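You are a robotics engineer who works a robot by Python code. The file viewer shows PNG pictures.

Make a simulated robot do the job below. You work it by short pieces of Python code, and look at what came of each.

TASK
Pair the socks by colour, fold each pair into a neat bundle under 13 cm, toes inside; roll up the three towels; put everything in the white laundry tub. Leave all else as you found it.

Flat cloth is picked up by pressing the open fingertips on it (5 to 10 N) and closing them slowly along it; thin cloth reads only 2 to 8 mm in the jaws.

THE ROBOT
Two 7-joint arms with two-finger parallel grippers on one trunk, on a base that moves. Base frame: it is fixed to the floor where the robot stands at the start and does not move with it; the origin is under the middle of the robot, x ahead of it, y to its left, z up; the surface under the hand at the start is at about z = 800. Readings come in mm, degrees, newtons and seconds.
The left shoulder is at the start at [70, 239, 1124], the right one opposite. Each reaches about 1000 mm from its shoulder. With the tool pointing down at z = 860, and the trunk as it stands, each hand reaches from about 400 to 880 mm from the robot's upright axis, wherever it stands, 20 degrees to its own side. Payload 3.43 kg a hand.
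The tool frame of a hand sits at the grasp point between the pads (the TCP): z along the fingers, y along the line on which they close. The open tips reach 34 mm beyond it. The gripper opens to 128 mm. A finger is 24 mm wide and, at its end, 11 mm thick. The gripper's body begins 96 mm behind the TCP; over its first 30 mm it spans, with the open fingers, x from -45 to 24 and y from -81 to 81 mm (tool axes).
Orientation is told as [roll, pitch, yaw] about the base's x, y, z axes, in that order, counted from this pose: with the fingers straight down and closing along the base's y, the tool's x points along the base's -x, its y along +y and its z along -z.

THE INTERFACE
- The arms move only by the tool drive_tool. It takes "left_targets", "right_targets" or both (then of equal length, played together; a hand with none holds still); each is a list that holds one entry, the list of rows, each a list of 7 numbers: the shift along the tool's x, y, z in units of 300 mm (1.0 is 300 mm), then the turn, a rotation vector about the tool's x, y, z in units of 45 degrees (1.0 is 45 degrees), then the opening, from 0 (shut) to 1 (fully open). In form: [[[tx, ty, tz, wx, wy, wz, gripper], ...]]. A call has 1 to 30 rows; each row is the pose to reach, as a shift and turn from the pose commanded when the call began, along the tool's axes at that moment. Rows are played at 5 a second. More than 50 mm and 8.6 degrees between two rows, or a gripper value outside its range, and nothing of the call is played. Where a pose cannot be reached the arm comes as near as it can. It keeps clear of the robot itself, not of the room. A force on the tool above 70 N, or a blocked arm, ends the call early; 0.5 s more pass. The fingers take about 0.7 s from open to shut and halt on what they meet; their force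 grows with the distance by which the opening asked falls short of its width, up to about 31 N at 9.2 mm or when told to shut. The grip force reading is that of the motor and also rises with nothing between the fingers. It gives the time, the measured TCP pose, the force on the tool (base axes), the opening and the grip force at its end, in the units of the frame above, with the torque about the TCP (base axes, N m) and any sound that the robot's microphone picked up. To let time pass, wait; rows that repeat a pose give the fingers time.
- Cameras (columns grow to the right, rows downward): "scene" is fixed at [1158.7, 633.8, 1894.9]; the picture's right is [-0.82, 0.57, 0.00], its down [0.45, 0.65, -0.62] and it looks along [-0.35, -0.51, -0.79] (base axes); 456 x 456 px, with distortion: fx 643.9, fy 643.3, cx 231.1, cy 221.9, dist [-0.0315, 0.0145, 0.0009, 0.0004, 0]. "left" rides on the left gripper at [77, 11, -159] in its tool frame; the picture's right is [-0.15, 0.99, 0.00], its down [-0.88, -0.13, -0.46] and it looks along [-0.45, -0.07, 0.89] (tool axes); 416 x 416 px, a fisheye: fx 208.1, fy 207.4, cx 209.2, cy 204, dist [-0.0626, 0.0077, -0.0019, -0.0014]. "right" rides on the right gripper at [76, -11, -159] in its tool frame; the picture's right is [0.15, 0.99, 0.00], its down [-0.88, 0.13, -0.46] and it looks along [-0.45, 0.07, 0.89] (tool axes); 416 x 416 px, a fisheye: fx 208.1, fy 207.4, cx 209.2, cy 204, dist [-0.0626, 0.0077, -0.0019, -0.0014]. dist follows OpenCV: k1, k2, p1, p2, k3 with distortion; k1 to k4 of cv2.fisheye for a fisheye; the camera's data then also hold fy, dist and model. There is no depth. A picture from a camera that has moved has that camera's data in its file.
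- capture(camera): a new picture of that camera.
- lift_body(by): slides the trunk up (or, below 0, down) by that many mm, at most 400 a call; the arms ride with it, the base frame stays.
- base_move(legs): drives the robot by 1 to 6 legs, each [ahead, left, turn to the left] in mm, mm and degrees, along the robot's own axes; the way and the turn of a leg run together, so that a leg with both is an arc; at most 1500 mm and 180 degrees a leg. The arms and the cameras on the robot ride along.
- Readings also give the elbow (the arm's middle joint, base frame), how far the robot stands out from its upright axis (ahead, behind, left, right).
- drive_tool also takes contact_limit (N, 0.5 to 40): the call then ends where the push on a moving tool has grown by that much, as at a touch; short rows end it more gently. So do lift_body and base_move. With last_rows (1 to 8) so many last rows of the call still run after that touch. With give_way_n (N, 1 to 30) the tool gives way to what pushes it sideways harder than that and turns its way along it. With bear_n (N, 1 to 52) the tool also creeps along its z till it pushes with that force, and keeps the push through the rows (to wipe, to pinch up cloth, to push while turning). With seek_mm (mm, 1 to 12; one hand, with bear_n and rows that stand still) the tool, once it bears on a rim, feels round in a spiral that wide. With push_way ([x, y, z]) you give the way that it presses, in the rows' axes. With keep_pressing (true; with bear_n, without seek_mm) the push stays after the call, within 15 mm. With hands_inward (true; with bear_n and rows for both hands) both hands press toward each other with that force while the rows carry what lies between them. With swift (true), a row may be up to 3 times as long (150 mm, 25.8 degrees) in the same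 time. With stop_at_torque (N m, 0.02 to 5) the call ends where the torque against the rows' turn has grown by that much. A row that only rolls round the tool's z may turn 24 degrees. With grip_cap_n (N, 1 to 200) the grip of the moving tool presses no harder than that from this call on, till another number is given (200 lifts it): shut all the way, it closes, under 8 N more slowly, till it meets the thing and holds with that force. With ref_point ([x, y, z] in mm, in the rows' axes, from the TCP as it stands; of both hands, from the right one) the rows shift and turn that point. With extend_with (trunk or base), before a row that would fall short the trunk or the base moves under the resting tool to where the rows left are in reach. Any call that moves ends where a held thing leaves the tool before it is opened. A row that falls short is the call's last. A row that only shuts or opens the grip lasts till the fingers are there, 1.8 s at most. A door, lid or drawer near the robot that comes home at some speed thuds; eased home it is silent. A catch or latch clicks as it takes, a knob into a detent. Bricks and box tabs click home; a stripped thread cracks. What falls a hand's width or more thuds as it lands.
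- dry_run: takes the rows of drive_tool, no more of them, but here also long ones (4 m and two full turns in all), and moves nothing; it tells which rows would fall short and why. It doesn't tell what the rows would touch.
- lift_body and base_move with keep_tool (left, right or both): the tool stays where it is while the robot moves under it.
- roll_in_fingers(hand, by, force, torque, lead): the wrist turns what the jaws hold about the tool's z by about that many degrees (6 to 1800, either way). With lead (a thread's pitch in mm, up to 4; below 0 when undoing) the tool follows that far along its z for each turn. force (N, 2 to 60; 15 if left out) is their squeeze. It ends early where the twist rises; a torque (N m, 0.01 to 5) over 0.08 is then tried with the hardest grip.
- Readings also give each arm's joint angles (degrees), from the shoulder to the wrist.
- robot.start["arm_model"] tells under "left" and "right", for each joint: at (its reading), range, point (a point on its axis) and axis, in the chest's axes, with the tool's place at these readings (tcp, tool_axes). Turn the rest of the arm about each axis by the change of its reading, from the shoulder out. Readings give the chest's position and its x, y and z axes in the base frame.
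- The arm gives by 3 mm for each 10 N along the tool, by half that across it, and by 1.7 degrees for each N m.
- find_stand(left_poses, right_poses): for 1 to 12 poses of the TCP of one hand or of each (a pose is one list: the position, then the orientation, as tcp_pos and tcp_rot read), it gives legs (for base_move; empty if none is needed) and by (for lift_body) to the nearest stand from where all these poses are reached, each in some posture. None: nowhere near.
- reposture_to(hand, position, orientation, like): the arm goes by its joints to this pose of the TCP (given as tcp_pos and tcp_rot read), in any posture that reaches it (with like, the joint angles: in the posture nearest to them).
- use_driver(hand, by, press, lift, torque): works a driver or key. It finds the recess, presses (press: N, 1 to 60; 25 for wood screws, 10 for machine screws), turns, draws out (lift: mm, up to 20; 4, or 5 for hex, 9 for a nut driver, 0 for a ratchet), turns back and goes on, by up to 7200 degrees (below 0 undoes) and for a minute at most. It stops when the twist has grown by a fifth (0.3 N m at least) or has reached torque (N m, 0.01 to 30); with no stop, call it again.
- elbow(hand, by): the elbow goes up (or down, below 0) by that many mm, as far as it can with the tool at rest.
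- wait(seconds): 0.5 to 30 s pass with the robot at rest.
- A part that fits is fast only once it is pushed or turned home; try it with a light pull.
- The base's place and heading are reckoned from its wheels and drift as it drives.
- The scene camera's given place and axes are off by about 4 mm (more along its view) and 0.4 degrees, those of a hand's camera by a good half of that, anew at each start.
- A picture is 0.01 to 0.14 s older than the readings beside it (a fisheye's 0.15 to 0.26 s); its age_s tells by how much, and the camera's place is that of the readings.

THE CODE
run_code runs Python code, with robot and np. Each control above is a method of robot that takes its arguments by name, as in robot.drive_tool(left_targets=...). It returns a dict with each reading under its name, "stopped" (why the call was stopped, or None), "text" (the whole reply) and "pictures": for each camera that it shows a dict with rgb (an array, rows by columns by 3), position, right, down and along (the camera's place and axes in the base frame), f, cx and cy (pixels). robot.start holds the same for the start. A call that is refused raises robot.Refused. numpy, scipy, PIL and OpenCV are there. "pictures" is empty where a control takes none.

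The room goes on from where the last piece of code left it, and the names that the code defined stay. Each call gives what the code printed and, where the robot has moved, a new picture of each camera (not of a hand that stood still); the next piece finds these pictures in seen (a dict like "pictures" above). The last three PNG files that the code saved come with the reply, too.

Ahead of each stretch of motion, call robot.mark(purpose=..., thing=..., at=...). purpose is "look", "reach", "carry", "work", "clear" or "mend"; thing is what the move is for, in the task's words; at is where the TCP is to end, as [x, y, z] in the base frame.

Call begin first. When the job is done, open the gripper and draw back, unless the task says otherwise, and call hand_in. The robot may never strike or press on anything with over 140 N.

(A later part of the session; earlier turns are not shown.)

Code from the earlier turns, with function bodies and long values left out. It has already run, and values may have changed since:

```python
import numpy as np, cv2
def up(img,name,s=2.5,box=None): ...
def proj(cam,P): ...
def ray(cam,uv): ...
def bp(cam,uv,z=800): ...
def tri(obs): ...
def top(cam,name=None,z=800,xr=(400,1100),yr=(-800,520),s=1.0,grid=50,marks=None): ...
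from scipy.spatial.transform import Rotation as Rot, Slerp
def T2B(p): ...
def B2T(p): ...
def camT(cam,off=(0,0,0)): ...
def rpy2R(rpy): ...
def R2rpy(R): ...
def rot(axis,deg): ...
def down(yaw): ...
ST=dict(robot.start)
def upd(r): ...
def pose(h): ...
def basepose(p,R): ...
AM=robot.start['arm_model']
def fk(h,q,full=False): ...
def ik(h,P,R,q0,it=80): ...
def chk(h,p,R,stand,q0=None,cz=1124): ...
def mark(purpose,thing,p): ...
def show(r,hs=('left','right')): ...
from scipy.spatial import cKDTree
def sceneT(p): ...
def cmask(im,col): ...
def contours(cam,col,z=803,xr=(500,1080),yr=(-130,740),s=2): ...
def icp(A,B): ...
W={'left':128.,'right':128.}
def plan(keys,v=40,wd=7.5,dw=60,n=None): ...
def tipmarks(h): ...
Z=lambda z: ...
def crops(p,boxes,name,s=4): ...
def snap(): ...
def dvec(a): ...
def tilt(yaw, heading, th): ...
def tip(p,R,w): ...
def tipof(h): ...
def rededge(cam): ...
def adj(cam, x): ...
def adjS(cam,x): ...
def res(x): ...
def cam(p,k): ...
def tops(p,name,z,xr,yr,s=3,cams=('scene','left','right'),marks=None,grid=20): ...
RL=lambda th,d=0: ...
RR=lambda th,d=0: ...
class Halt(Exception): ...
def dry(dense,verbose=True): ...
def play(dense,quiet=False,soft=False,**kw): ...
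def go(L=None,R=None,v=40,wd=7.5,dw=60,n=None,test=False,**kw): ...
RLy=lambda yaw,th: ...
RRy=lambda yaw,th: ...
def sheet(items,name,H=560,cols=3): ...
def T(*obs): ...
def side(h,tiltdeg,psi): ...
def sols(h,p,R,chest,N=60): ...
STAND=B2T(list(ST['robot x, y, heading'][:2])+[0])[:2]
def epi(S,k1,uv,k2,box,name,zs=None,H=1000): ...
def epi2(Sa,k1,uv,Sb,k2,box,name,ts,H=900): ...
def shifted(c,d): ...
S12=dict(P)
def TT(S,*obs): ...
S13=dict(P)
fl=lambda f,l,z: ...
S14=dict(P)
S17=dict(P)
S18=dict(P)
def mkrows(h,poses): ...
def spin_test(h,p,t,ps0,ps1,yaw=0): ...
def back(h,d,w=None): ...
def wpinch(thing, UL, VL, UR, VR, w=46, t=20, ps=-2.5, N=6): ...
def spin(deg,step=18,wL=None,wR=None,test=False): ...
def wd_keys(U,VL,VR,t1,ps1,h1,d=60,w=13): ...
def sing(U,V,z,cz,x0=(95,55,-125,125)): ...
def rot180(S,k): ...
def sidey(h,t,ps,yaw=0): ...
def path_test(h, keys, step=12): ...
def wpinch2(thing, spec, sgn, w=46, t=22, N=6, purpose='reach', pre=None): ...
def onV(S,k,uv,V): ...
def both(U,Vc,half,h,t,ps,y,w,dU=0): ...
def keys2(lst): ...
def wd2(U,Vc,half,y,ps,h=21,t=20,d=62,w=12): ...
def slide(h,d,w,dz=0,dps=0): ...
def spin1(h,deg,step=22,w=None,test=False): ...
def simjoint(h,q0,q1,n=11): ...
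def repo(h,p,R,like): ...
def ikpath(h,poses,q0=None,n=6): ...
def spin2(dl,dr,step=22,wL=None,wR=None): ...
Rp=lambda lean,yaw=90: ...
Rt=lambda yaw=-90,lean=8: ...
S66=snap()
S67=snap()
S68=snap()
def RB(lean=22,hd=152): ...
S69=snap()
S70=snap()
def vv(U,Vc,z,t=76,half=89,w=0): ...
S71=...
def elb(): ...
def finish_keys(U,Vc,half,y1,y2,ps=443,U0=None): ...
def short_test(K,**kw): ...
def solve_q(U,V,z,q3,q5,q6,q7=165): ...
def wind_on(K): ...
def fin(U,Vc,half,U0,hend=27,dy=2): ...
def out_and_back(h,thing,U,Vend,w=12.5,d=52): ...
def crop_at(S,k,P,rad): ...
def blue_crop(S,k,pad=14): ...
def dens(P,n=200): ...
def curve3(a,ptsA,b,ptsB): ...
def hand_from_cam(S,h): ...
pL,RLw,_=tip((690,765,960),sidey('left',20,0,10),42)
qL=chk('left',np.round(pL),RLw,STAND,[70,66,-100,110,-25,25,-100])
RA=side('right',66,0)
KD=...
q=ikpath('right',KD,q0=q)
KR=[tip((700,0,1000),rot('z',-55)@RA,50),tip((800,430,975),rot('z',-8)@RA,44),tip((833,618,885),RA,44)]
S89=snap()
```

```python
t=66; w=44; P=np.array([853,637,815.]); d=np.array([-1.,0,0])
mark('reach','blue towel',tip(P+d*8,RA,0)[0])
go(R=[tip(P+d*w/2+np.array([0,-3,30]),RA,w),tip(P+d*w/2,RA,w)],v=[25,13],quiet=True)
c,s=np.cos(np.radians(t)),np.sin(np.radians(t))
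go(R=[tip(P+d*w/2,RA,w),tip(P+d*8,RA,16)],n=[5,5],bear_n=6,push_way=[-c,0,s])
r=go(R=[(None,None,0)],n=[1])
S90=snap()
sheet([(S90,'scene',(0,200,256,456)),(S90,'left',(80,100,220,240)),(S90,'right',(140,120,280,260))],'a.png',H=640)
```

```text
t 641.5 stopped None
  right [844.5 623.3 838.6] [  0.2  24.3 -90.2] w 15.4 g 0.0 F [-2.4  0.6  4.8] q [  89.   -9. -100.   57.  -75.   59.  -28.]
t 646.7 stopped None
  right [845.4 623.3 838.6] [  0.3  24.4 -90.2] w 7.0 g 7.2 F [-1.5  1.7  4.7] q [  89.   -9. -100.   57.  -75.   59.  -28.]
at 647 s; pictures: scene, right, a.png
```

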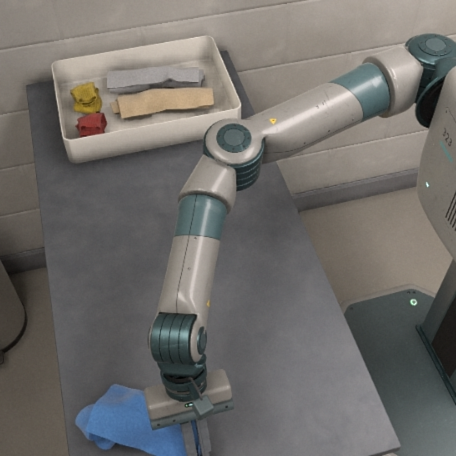

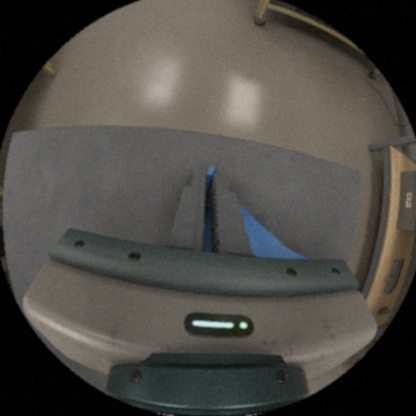

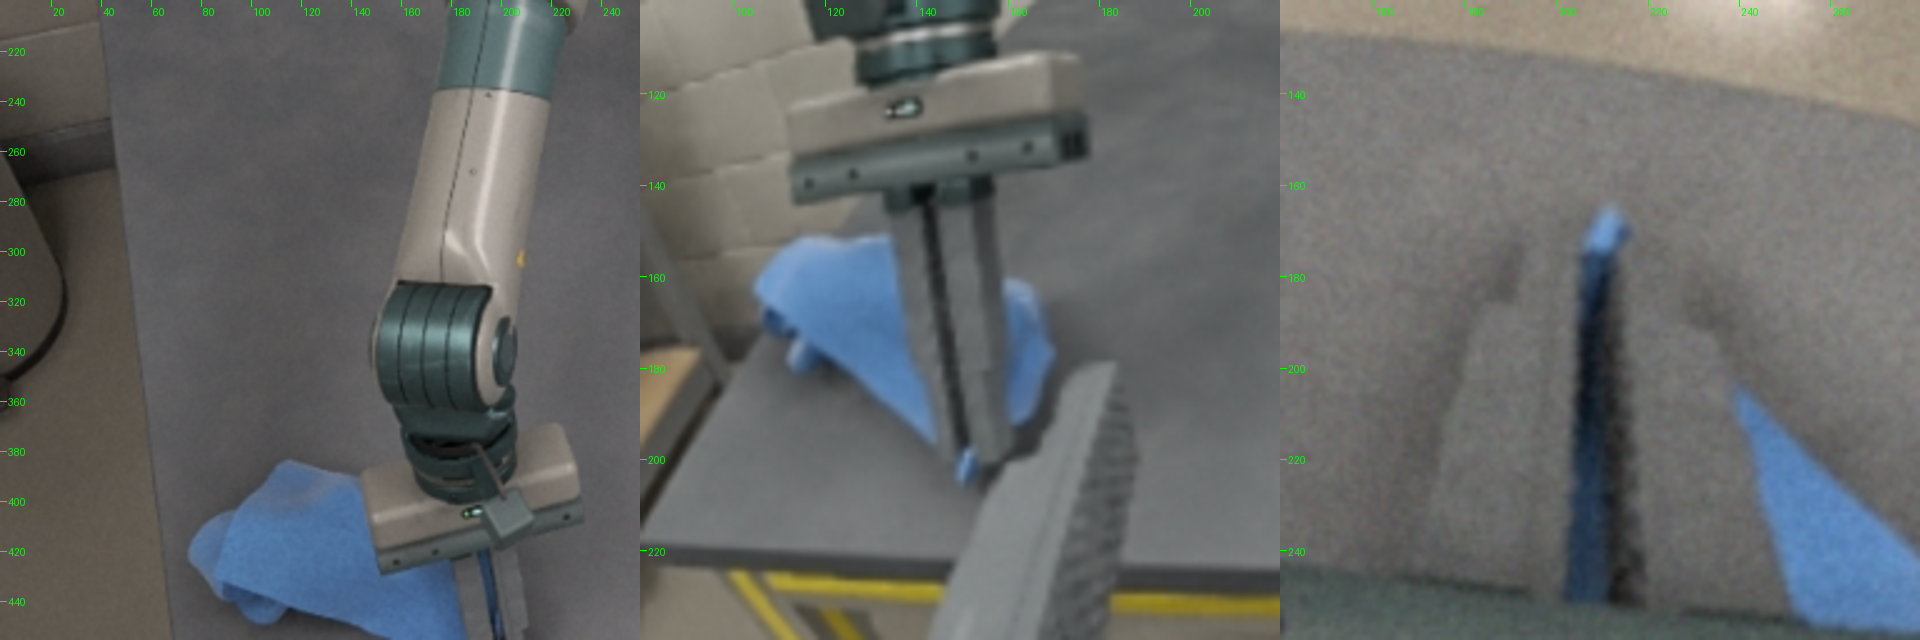

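```python
KD=[tip((822,636,832),RA,0),tip((745,620,838),rot('z',8)@side('right',70,0),0),tip((672,562,840),rot('z',35)@side('right',80,0),0)]
mark('work','blue towel',KD[-1][0])
r=go(R=KD,v=[16,28,30]); elb()
S91=snap()
sheet([(S91,'scene',(60,200,316,456)),(S91,'left',(80,100,280,300)),(S91,'right',(0,0,416,416))],'a.png',H=640)
```

```text
t 649.2 stopped None
  right [676.1 556.4 871.9] [ -0.5  10.  -55. ] w 6.6 g 6.1 F [-0.1  0.9 -0.5] q [  98.   -4. -101.   91.  -76.   70.  -34.]
{'left_elbow': array([ 309., 1037., 1113.]), 'right_elbow': array([ 680.,  190., 1171.])}
at 649 s; pictures: scene, right, a.png
```

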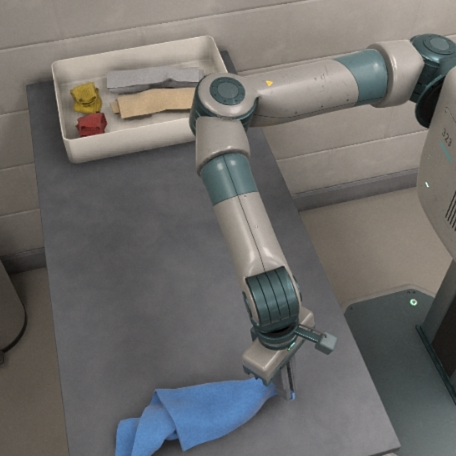

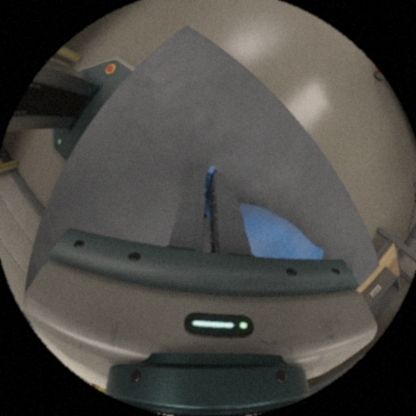

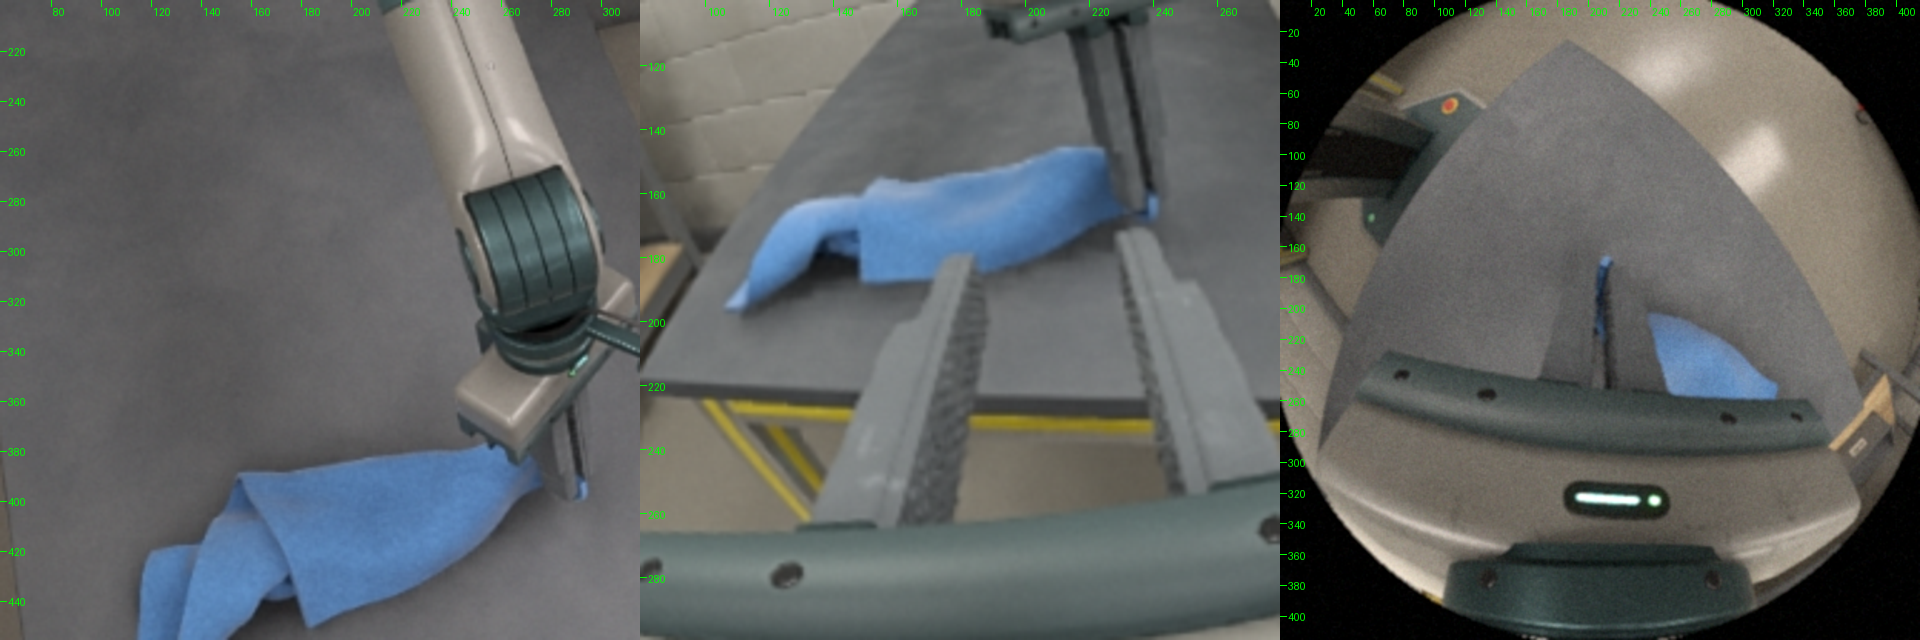

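```python
B=T((S91,'scene',(183,450.5)),(S91,'left',(149,187)));print(B, np.linalg.norm(B[0]-tipof('right')))
print(T((S91,'scene',(155,389)),(S91,'left',(154,155.5))))
print(T((S91,'scene',(230,433)),(S91,'left',(197,181))))
print(ST['right_grasp_force'],ST['right_gripper_width'],W)
tops(S91,'b.png',810,(620,1000),(440,700),s=2.4,cams=('scene','left'))
sheet([(S91,'left',(100,140,250,210)),(S91,'right',(180,150,260,260))],'a.png',H=900)
```

```text
(array([865., 602., 813.]), array([1.8, 1.8])) 198.48952611679897
(array([889., 486., 822.]), array([1.1, 1.1]))
(array([769., 584., 802.]), array([13.9, 13.9]))
6.1 6.6 {'left': 42.0, 'right': 0.0}
at 649 s; pictures: b.png, a.png
```

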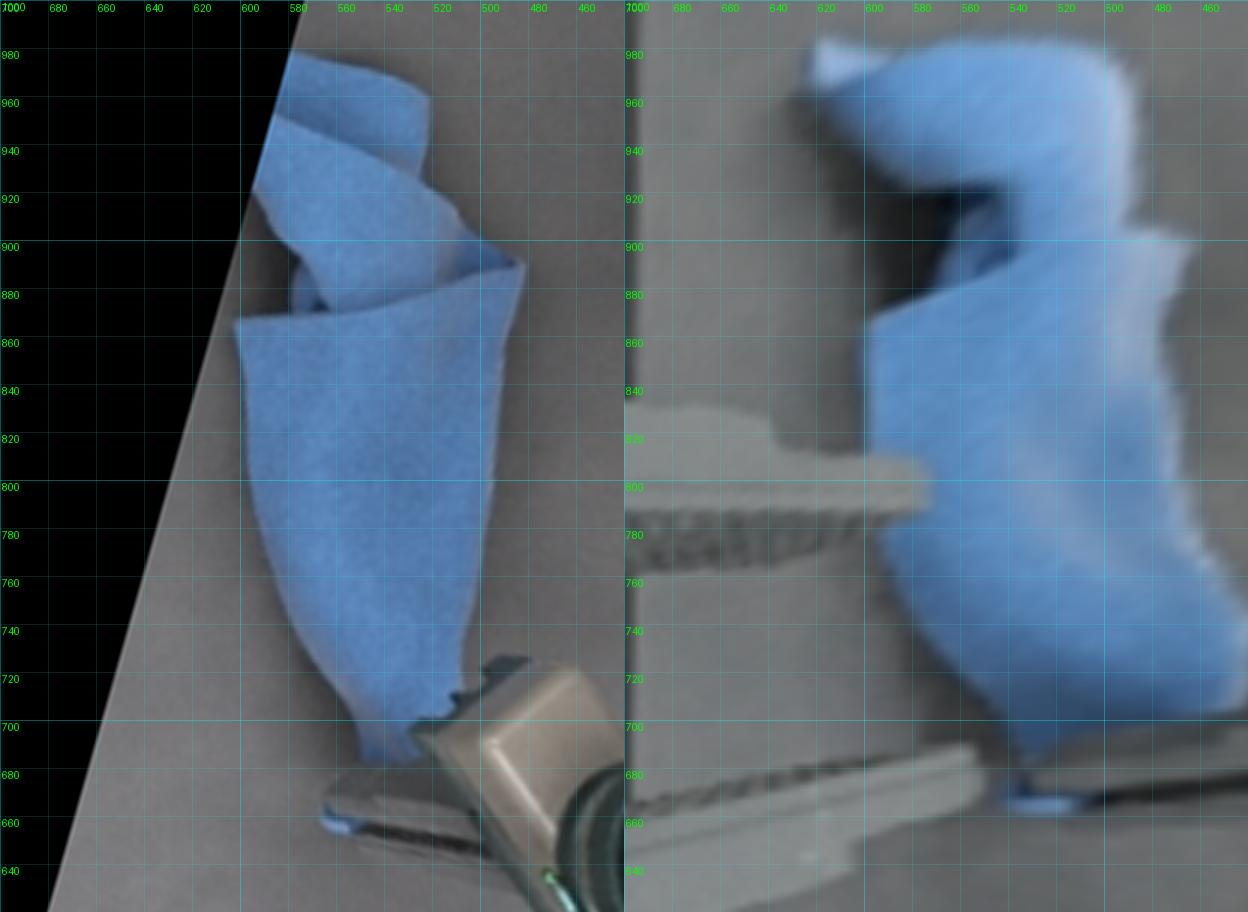

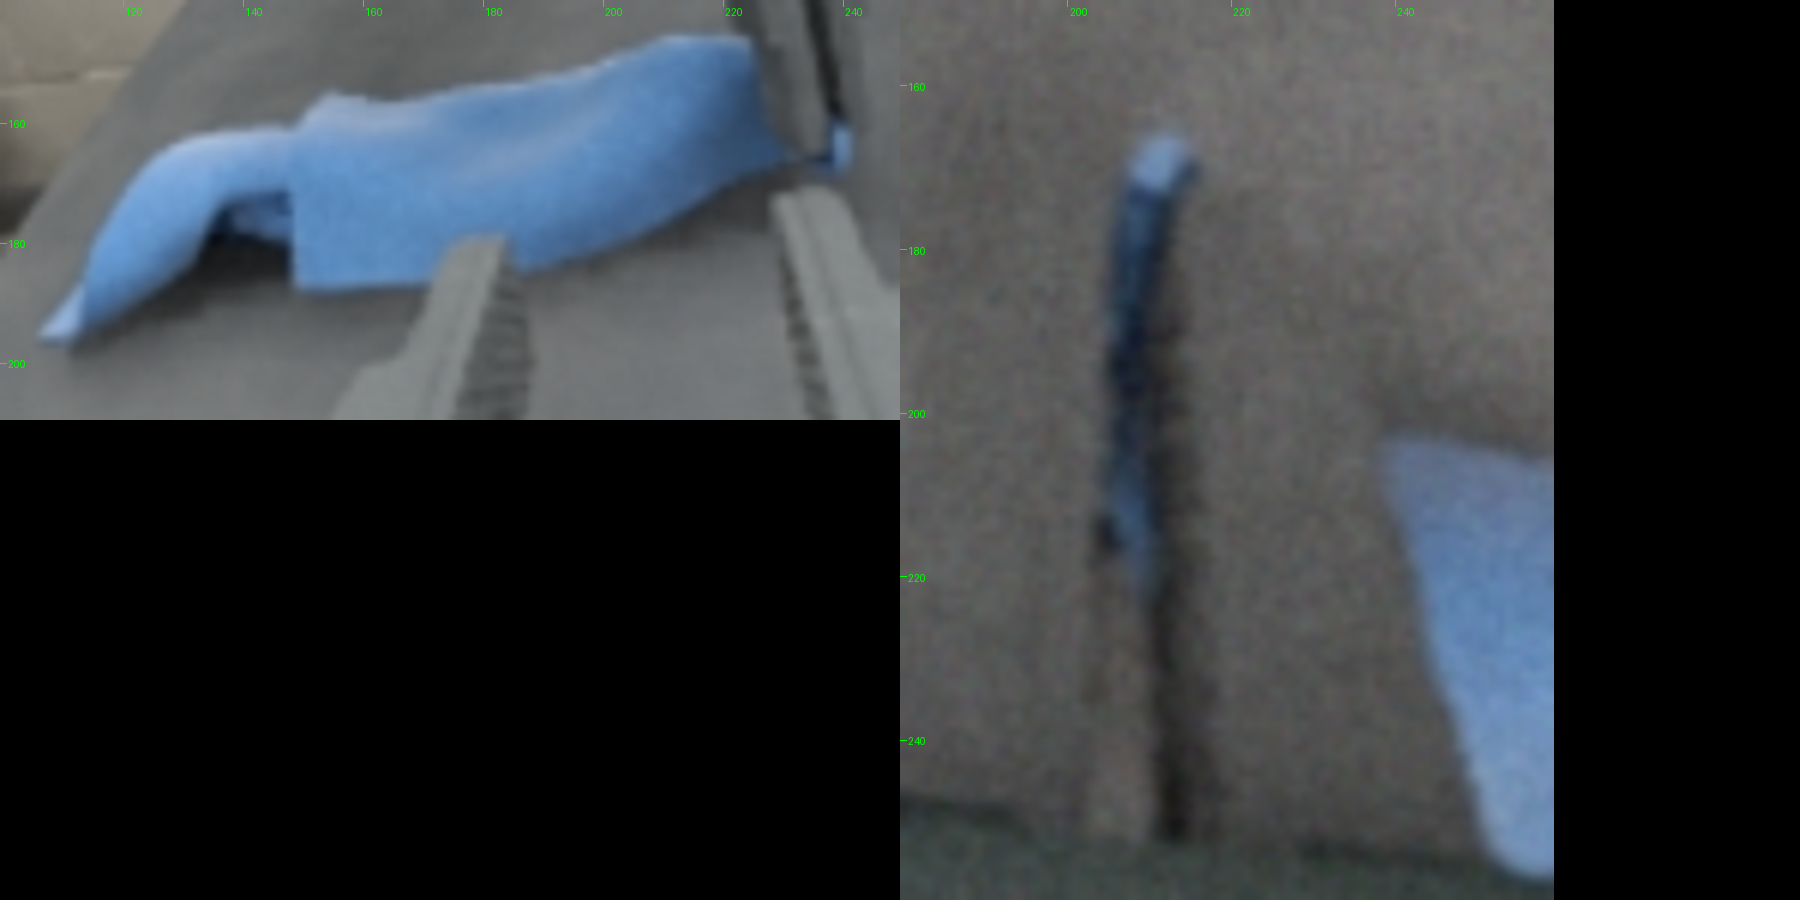

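```python
def bodypts(p,R,h):
    s=1 if h=='left' else -1
    g=[(x,y,z) for x in np.linspace(-45,24,5) for y in np.linspace(-81,81,9) for z in(-96,-110,-126,-150)]
    g+=[(x,y,z) for x in(60,100) for y in(11*s-18,11*s+18) for z in(-150,-185)]
    g+=[(45*np.cos(a),45*np.sin(a),z) for a in np.linspace(0,6.28,9) for z in(-170,-210,-250,-280)]
    return p+np.array(g)@R.T
def gap(kl,kr):
    a,b=bodypts(kl[0],kl[1],'left'),bodypts(kr[0],kr[1],'right'); return round(float(cKDTree(a).query(b)[0].min()))
pr=tipof('right'); Rr=rot(np.cross([0,0,1],dvec(215)),14)@pose('right')[1]
RLp=sidey('left',72,0,3)
KL=[tip((790,690,935),sidey('left',48,0,6),44),tip((853,600,870),RLp,44)]
KR=[tip(pr,Slerp([0,1],Rot.from_matrix([pose('right')[1],Rr]))(0.7).as_matrix(),0),tip(pr,Rr,0)]
print([gap(a,b) for a,b in zip(KL,KR)],gap(tip((843,588,806),RLp,0),KR[-1]))
mark('reach','blue towel',tip((843,588,806),RLp,0)[0])
r=go(L=KL,R=KR,v=[36,30]); elb()
S92=snap()
sheet([(S92,'scene',(60,200,316,456)),(S92,'left',(100,60,340,300)),(S92,'right',(0,0,416,416))],'a.png',H=640)
tops(S92,'b.png',812,(790,920),(530,660),s=4.5,cams=('left',),grid=10)
```

```text
[167, 65] 55
t 651.7 stopped None
  left [851.  611.1 902.2] [ 0.  17.8 92.9] w 45.0 g 0.1 F [-1.8  1.8  1.1] q [ 103.   44. -109.   90.  -68.   68.  -47.]
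  right [669.  552.5 871.2] [ 13.6   9.7 -52.7] w 6.4 g 5.3 F [-0.2  0.9 -0.3] q [ 101.    0. -105.  104.  -93.   59.  -20.]
{'left_elbow': array([ 579.,  887., 1183.]), 'right_elbow': array([ 679.,  163., 1193.])}
at 652 s; pictures: scene, right, left, a.png, b.png
```

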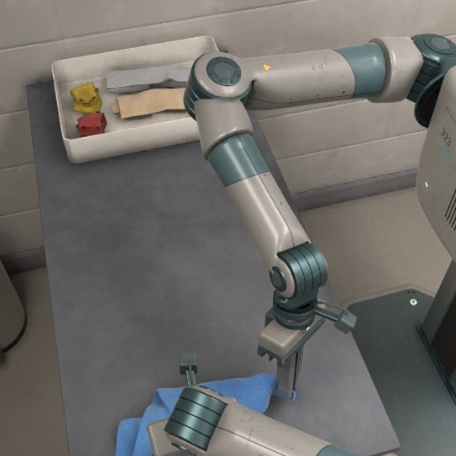

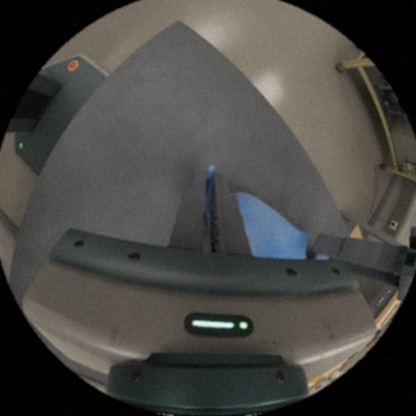

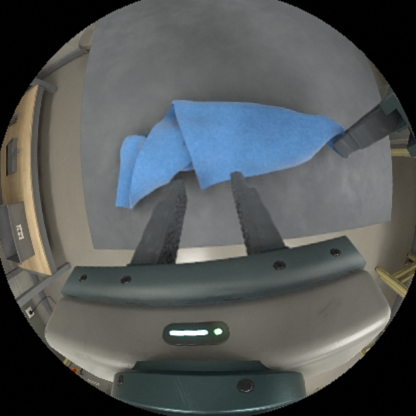

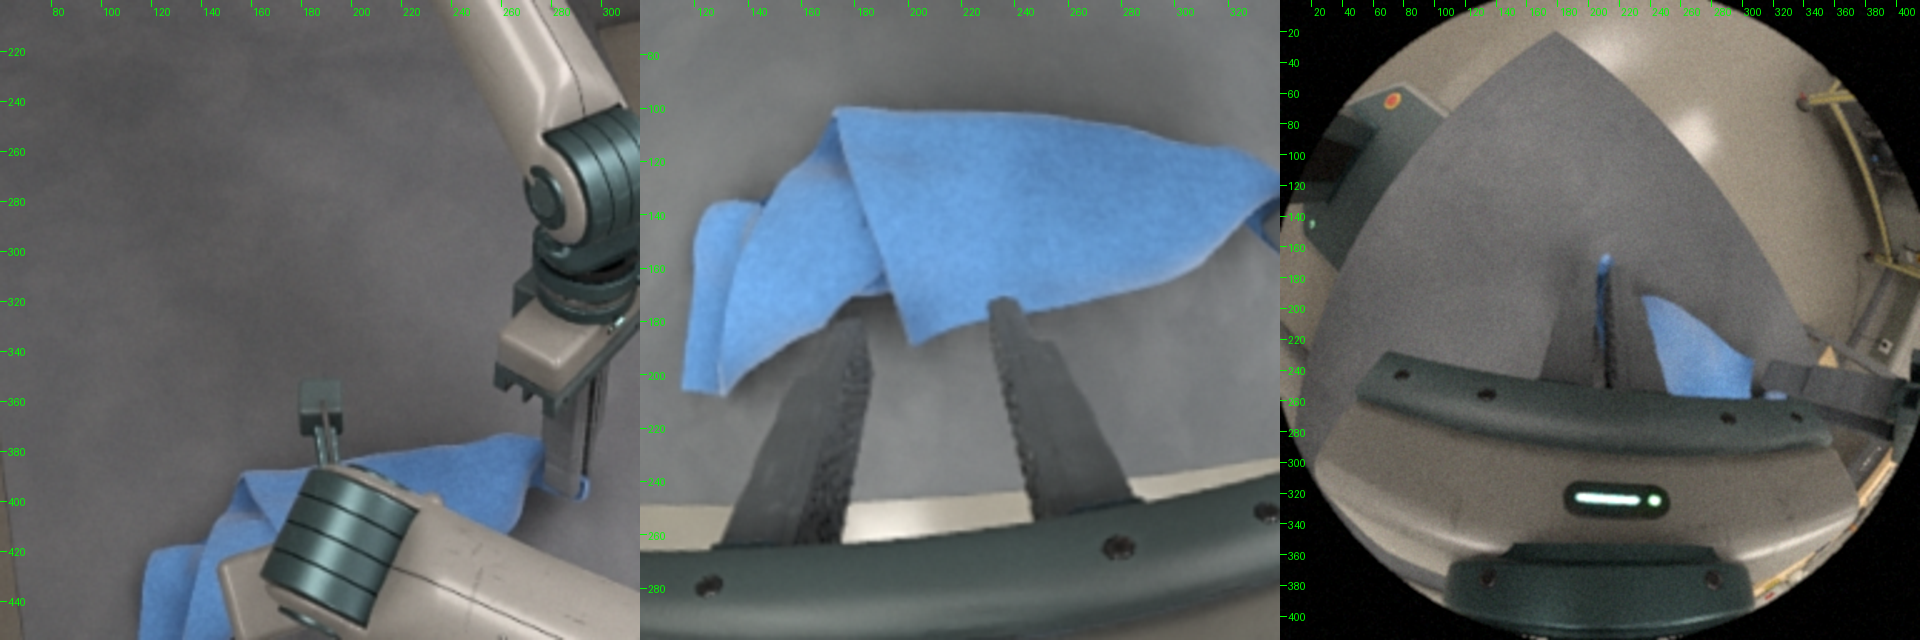

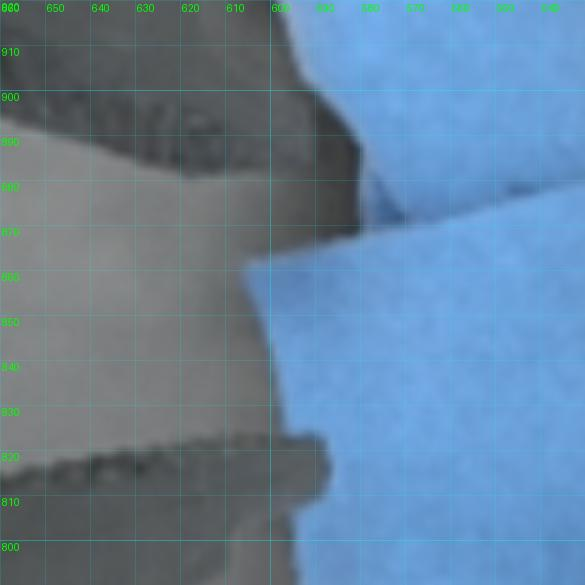

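```python
t=72; w=42; RLp=sidey('left',t,0,12); P=np.array([834,586,812.]); d=dvec(12)
print(gap(tip(P+d*8,RLp,0),pose('right')))
mark('reach','blue towel',tip(P+d*8,RLp,0)[0])
go(L=[tip(P+d*w/2+np.array([0,3,24]),RLp,w),tip(P+d*w/2,RLp,w)],v=[25,13],quiet=True)
c,s=np.cos(np.radians(t)),np.sin(np.radians(t))
go(L=[tip(P+d*w/2,RLp,w),tip(P+d*8,RLp,16)],n=[4,5],bear_n=6,push_way=[-c,0,s])
r=go(L=[(None,None,0)],n=[1])
S93=snap()
sheet([(S93,'scene',(60,200,316,456)),(S93,'left',(100,60,340,300)),(S93,'right',(180,120,340,280))],'a.png',H=640)
```

```text
43
t 655.5 stopped None
  left [839.8 598.7 839.4] [ -0.2  18.1 102.2] w 16.0 g 1.0 F [0.4 0.  5.5] q [  99.   45. -112.   95.  -75.   58.  -33.]
t 656.1 stopped None
  left [838.7 597.5 842.7] [ -0.2  18.5 102.1] w 4.2 g 17.2 F [-2.3 -0.7 10. ] q [  99.   45. -111.   95.  -75.   58.  -33.]
at 656 s; pictures: scene, left, a.png
```

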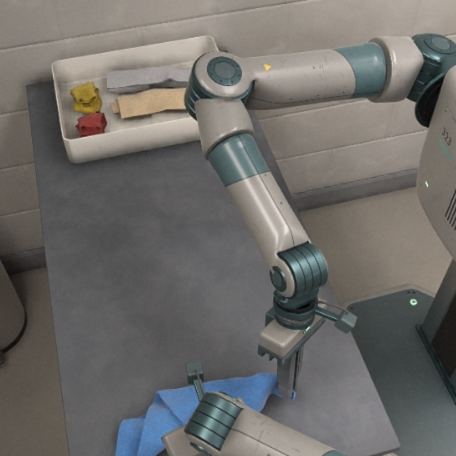

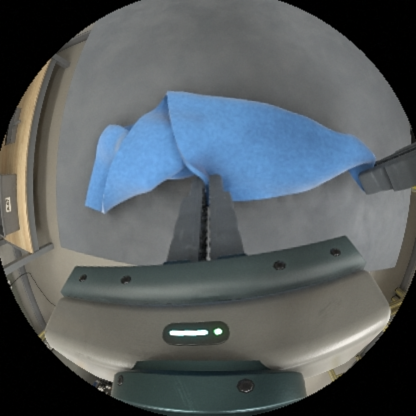

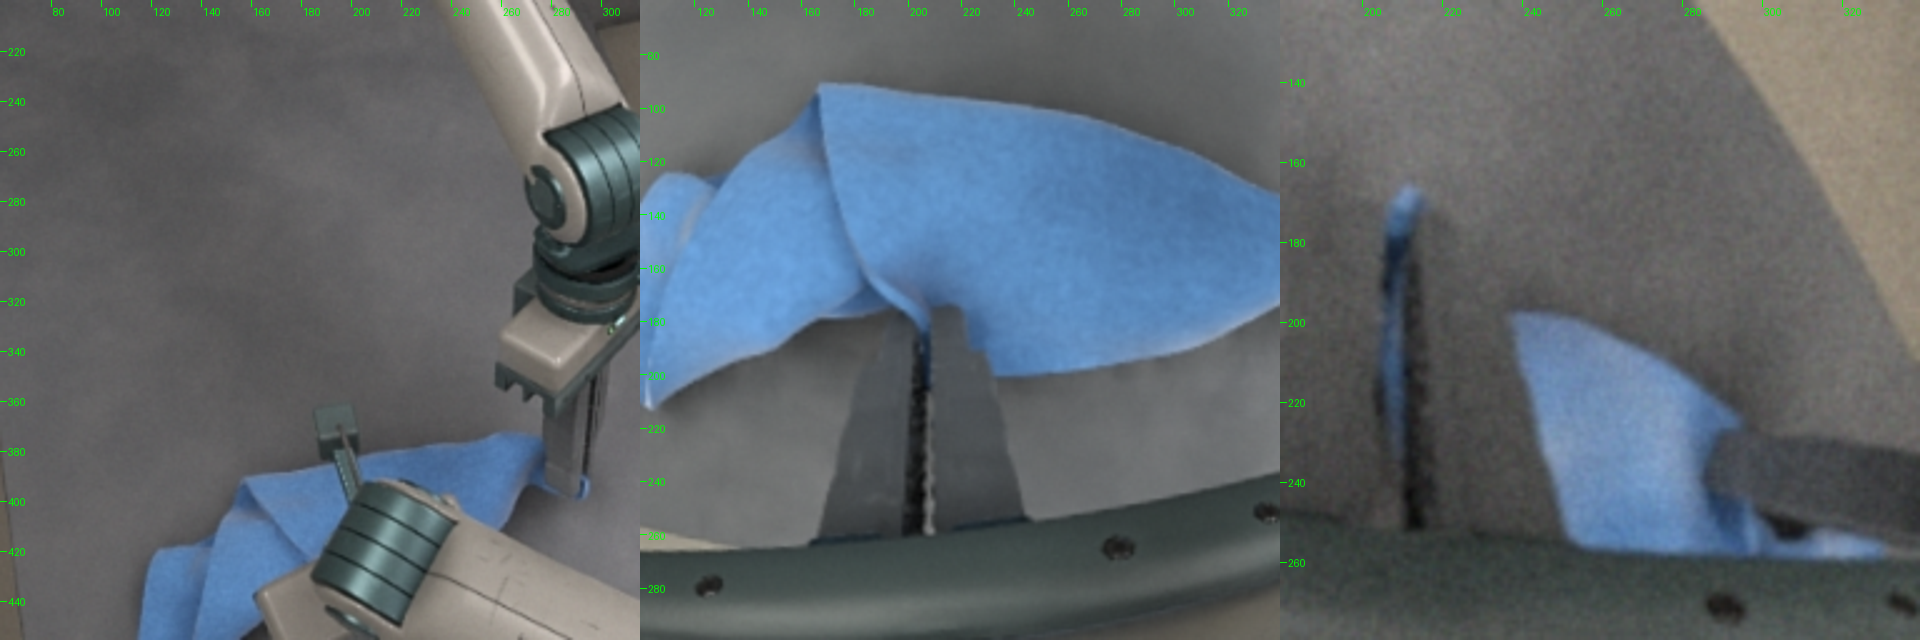

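```python
def pair(c,phi,half,lean=0,t=76,w=0):
    Q=rot('y',-lean)@rot('z',phi-90); c=np.array(c,float); e=dvec(phi)*half
    return tip(c+e,Q@side('left',t,90),w),tip(c-e,Q@side('right',t,-90),w)
KU=[pair((765,562,895),18,86,4),pair((805,495,1035),45,88,6),pair((875,405,1160),78,89,14),pair((945,365,1192),90,89,28)]
KD=[pair((905,365,1125),90,89,24),pair((765,365,985),90,89,8,74),pair((640,365,865),90,89,-6,70),pair((563,365,814),90,89,-10,68)]
print([gap(a,b) for a,b in KU+KD])
ikpath('left',[a for a,b in KU+KD]); ikpath('right',[b for a,b in KU+KD])
print(short_test(KU,v=36))
```

```text
[78, 82, 84, 84, 84, 94, 115, 125]
left [852. 591. 928.] [ 103.   32. -109.   78.  -67.   85.  -30.] 0.0 0.0 elbow [ 625.  814. 1204.]
left [ 870.  563. 1068.] [ 114.   30. -107.   73.  -59.   89.   -5.] 0.0 0.0 elbow [ 611.  799. 1275.]
left [ 887.  500. 1192.] [ 124.   25. -105.   72.  -59.   83.   31.] 0.0 0.0 elbow [ 590.  767. 1342.]
left [ 930.  462. 1221.] [ 125.   24. -104.   75.  -71.   71.   48.] 0.0 0.0 elbow [ 590.  754. 1352.]
left [ 892.  462. 1155.] [ 122.   28. -104.   87.  -74.   69.   56.] 0.2 0.0 elbow [ 591.  784. 1329.]
left [ 760.  463. 1017.] [ 114.   36. -104.  110.  -74.   66.   71.] 0.0 0.0 elbow [ 591.  836. 1268.]
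left [643. 466. 897.] [ 101.   41. -106.  125.  -78.   60.   81.] 0.0 0.0 elbow [ 593.  870. 1183.]
left [568. 467. 845.] [  92.   44. -106.  135.  -88.   57.   90.] 0.1 0.0 elbow [ 586.  885. 1130.]
right [673. 533. 927.] [ 108.   -4. -103.  106.  -94.   73.    3.] 0.0 0.0 elbow [ 659.  197. 1251.]
right [ 734.  427. 1067.] [115.  16. -95. 107. -82.  75. -44.] 0.0 0.0 elbow [ 635.   50. 1305.]
right [ 847.  310. 1192.] [ 118.   25.  -89.   85.  -74.   84. -107.] 0.0 0.0 elbow [ 608.  -20. 1314.]
right [ 930.  268. 1221.] [ 117.   26.  -89.   76.  -82.   80. -131.] 0.0 0.0 elbow [ 609.  -25. 1308.]
right [ 892.  268. 1155.] [ 114.   30.  -91.   88.  -82.   78. -124.] 0.2 0.0 elbow [ 606.  -55. 1282.]
right [ 760.  267. 1017.] [ 106.   39.  -93.  111.  -78.   74. -109.] 0.0 0.0 elbow [ 595. -108. 1222.]
right [643. 264. 897.] [  94.   44.  -96.  126.  -80.   67. -100.] 0.0 0.0 elbow [ 582. -143. 1144.]
right [568. 263. 845.] [ 86.  47. -98. 135. -89.  62. -92.] 0.1 0.0 elbow [ 568. -159. 1100.]
(17, 'every row is in reach')
at 656 s; pictures: scene
```

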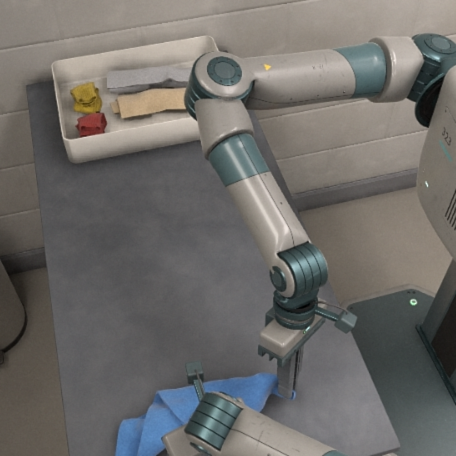

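```python
mark('work','blue towel',KU[-1][0][0])
r=go(**keys2(KU),v=[22,34,36,28],grip_cap_n=30); elb()
S94=snap()
sheet([(S94,'scene',(0,0,456,456)),(S94,'left',(0,0,416,416)),(S94,'right',(0,0,416,416))],'a.png',H=640)
```

```text
t 661.7 stopped None
  left [ 930.1  460.2 1214.4] [ 13.6  27.9 179.5] w 2.8 g 31.1 F [-1.5  0.9  0.1] q [ 131.   22. -114.   77.  -64.   65.   46.]
  right [ 930.6  269.5 1221.4] [ 13.8 -28.3   0.1] w 6.0 g 3.6 F [-0.5  0.7 -0.9] q [ 118.   26.  -88.   77.  -82.   81. -130.]
{'left_elbow': array([ 573.,  747., 1377.]), 'right_elbow': array([ 610.,  -27., 1306.])}
at 663 s; pictures: scene, right, left, a.png
```

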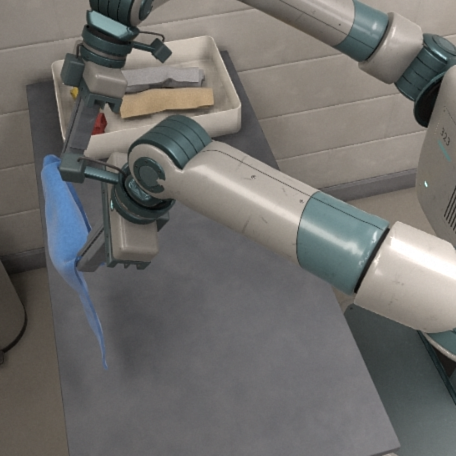

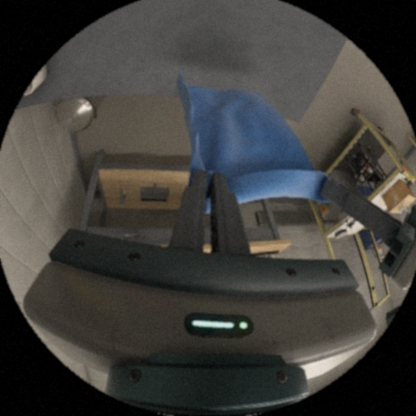

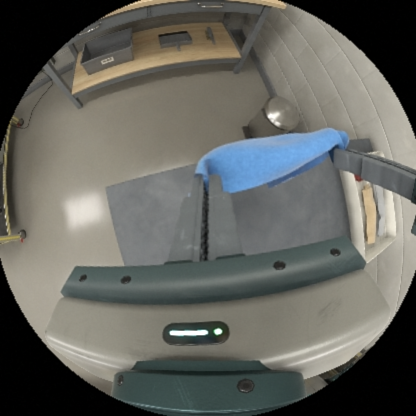

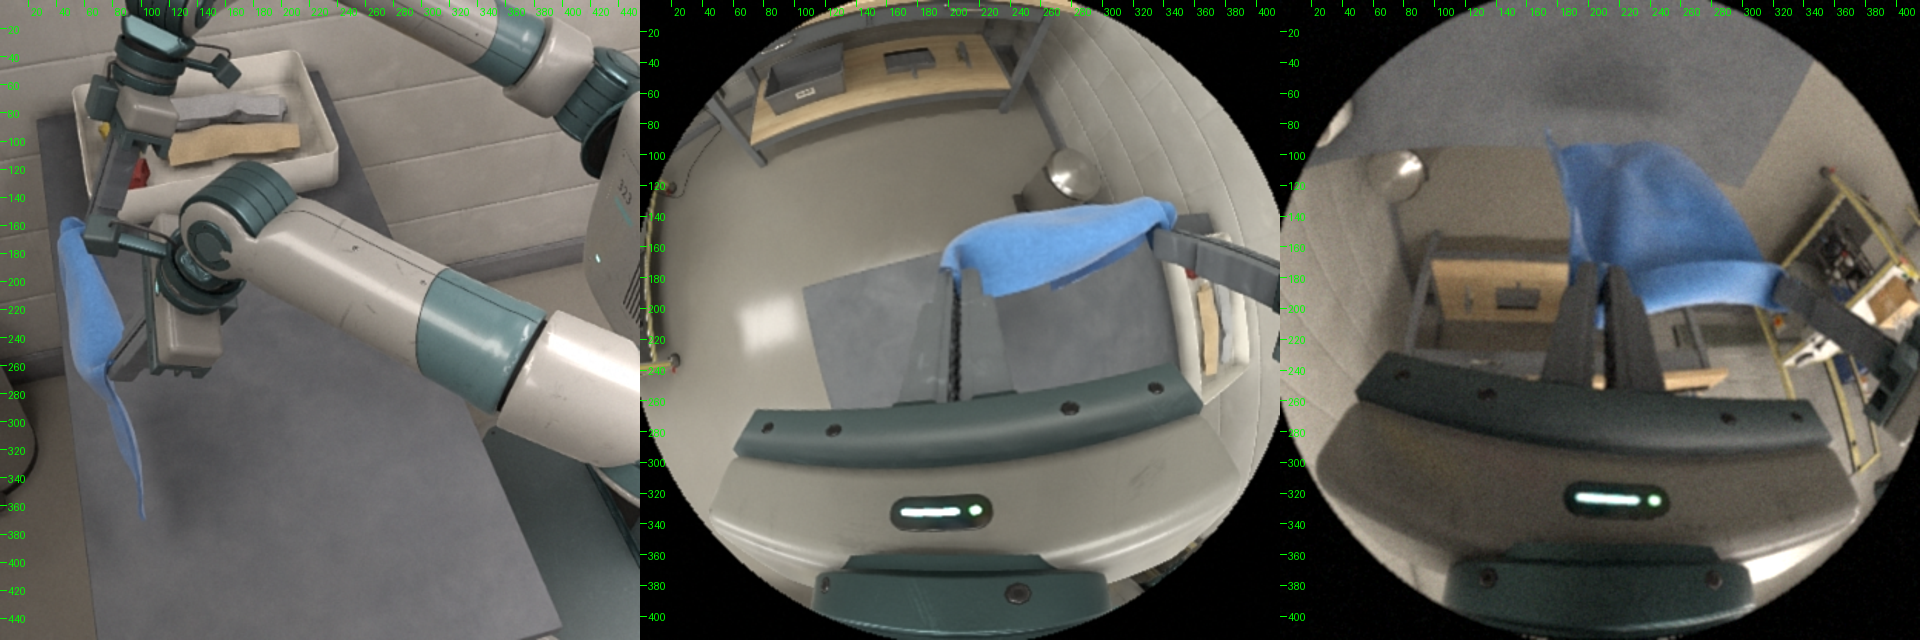

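```python
mark('work','blue towel',KD[-1][0][0])
r=go(**keys2(KD),v=[26,34,32,22]); elb()
S95=snap()
sheet([(S95,'scene',(0,100,356,456)),(S95,'left',(0,0,416,416)),(S95,'right',(0,0,416,416))],'a.png',H=640)
tops(S95,'b.png',804,(500,940),(200,540),s=1.8)
```

```text
t 668.3 stopped None
  left [568.1 466.3 845.7] [  21.8  -10.  -179.8] w 2.8 g 30.4 F [-0.1  0.1  1.5] q [ 110.   38. -126.  137.  -86.   41.   90.]
  right [567.  263.  846.4] [22.  10.3  0.4] w 6.0 g 4.6 F [-0.2  1.2 -0.4] q [  89.   47. -100.  137.  -88.   61.  -91.]
{'left_elbow': array([ 596.,  854., 1220.]), 'right_elbow': array([ 573., -159., 1108.])}
at 668 s; pictures: scene, right, left, a.png, b.png
```

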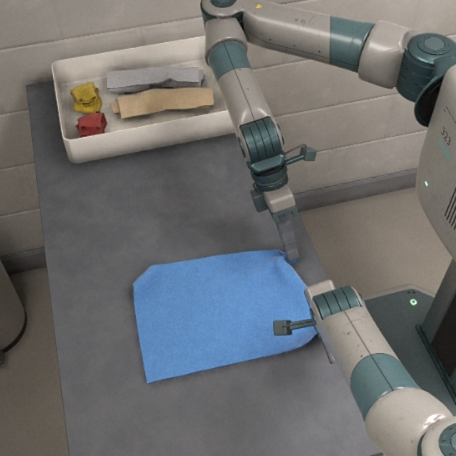

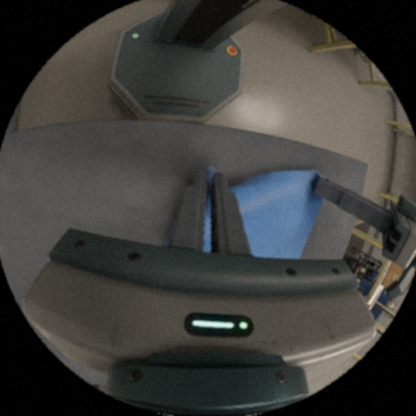

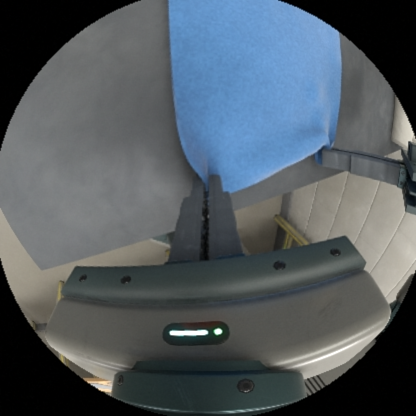

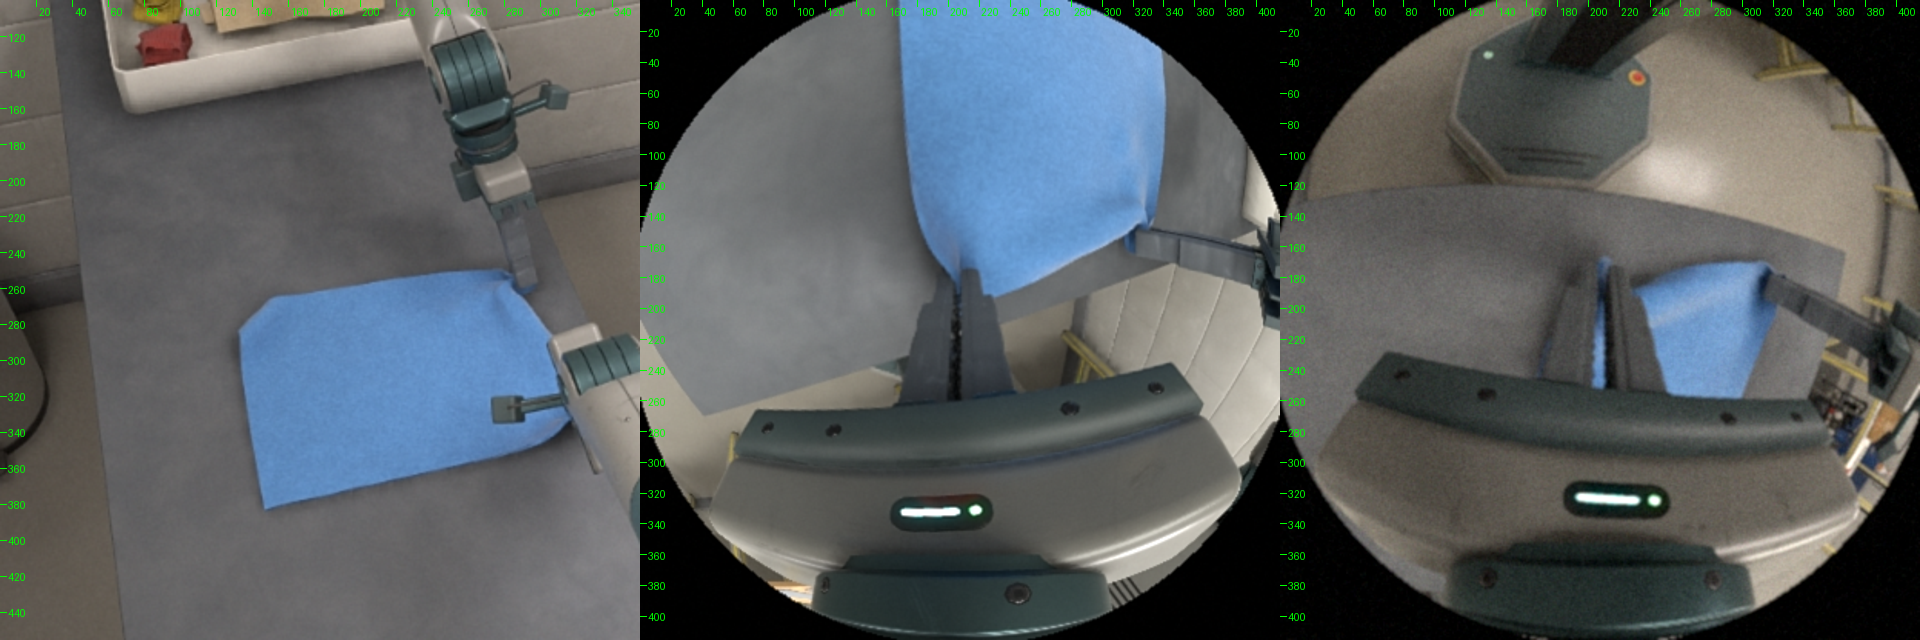

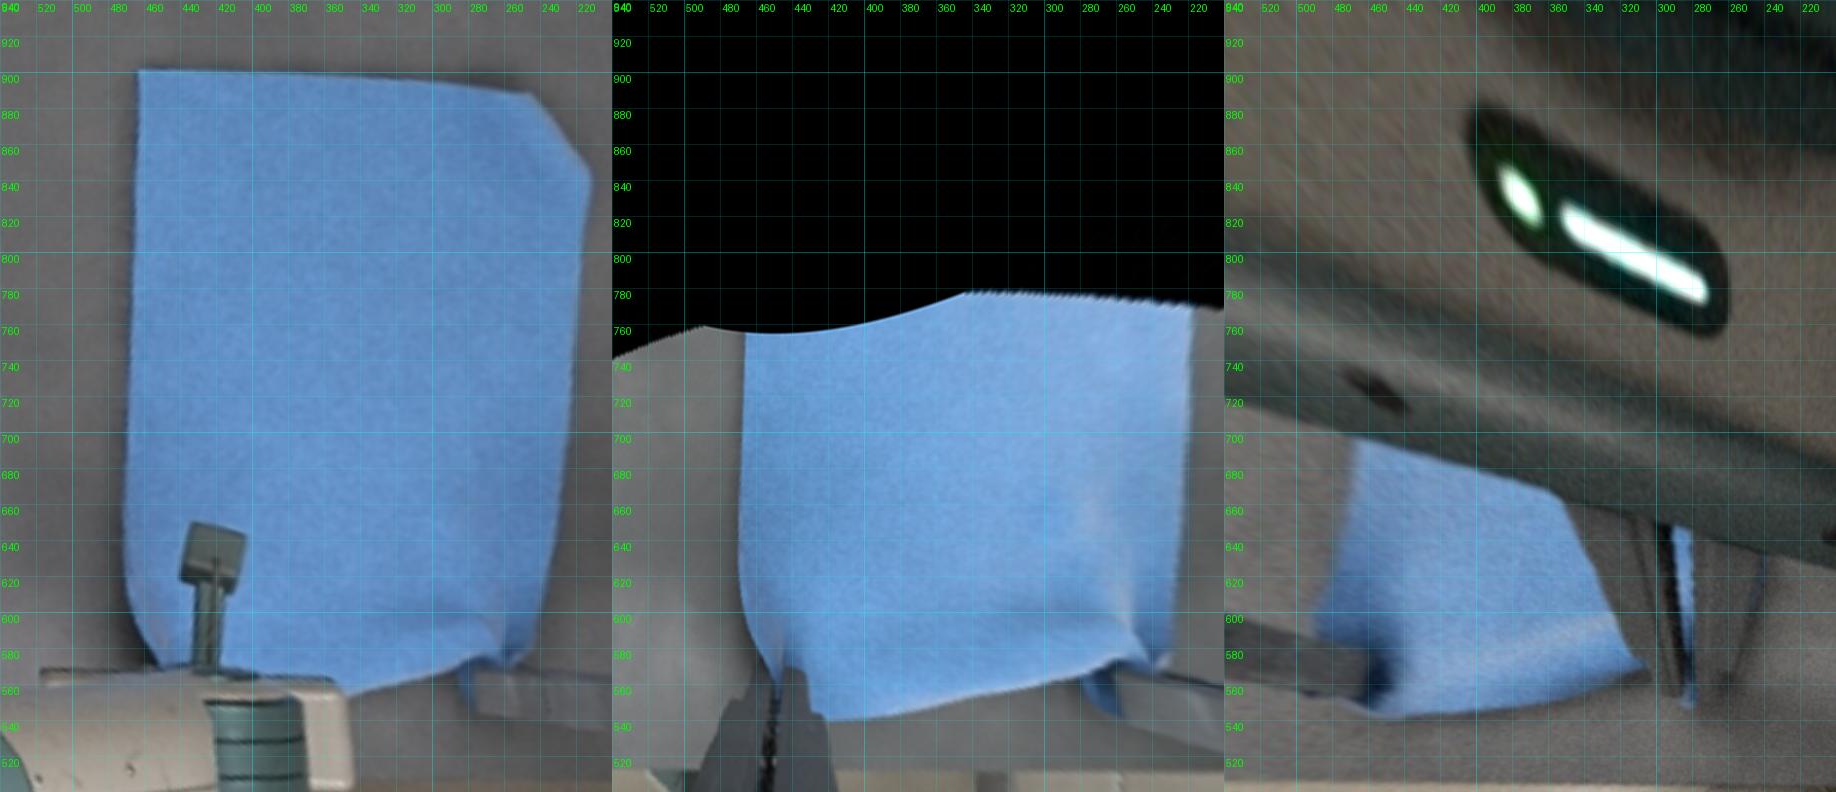

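```python
KA=[pair((563,365,820),90,95,-10,68,32),pair((566,365,875),90,101,-8,64,42),(tip((575,452,885),side('left',32,0),46),tip((575,268,885),side('right',32,0),46))]
print([gap(a,b) for a,b in KA])
ikpath('left',[a for a,b in KA]); ikpath('right',[b for a,b in KA])
mark('clear','blue towel',KA[-1][0][0])
r=go(**keys2(KA),n=[4,3,3],v=25,wd=8.2,grip_cap_n=200); elb()
S96=snap()
sheet([(S96,'scene',(60,130,386,456)),(S96,'left',(40,40,376,376)),(S96,'right',(40,40,376,376))],'a.png',H=640)
tops(S96,'b.png',804,(500,940),(190,530),s=1.8)
```

```text
[137, 170, 379]
left [568. 473. 851.] [ 104.   41. -119.  135.  -85.   47.   88.] 0.1 0.0 elbow [ 588.  875. 1192.]
left [570. 481. 905.] [ 106.   48. -112.  138.  -79.   50.   85.] 0.0 0.0 elbow [ 556.  908. 1202.]
left [575. 481. 903.] [ 61.  66. -76. 139. -80.  37. -32.] 0.1 0.0 elbow [ 438.  990. 1033.]
right [568. 257. 851.] [ 88.  48. -99. 136. -87.  62. -93.] 0.1 0.0 elbow [ 563. -164. 1109.]
right [570. 249. 905.] [ 92.  53. -94. 138. -81.  62. -96.] 0.0 0.0 elbow [ 540. -187. 1131.]
right [575. 239. 903.] [ 78.  70. -96. 138. -68.  31. -45.] 0.1 0.0 elbow [ 425. -258. 1087.]
20 rows; left hand would fall short: row 12, 13, 14, 15, 16 (row 12: joint 4 at its end (1 is at the shoulder); short by 1.0 mm and 4.0 degrees; another posture of the arm reaches the last pose; with extend_with the robot looks for a place from which the rows are in reach)
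Traceback (most recent call last):
  File "code209", line 5, in <module>
    r=go(**keys2(KA),n=[4,3,3],v=25,wd=8.2,grip_cap_n=200); elb()
  File "code44", line 30, in go
    if not dry(d,False): raise Halt('dry run')
                         ^^^^^^^^^^^^^^^^^^^^^
Halt: dry run
at 668 s; pictures: scene
```

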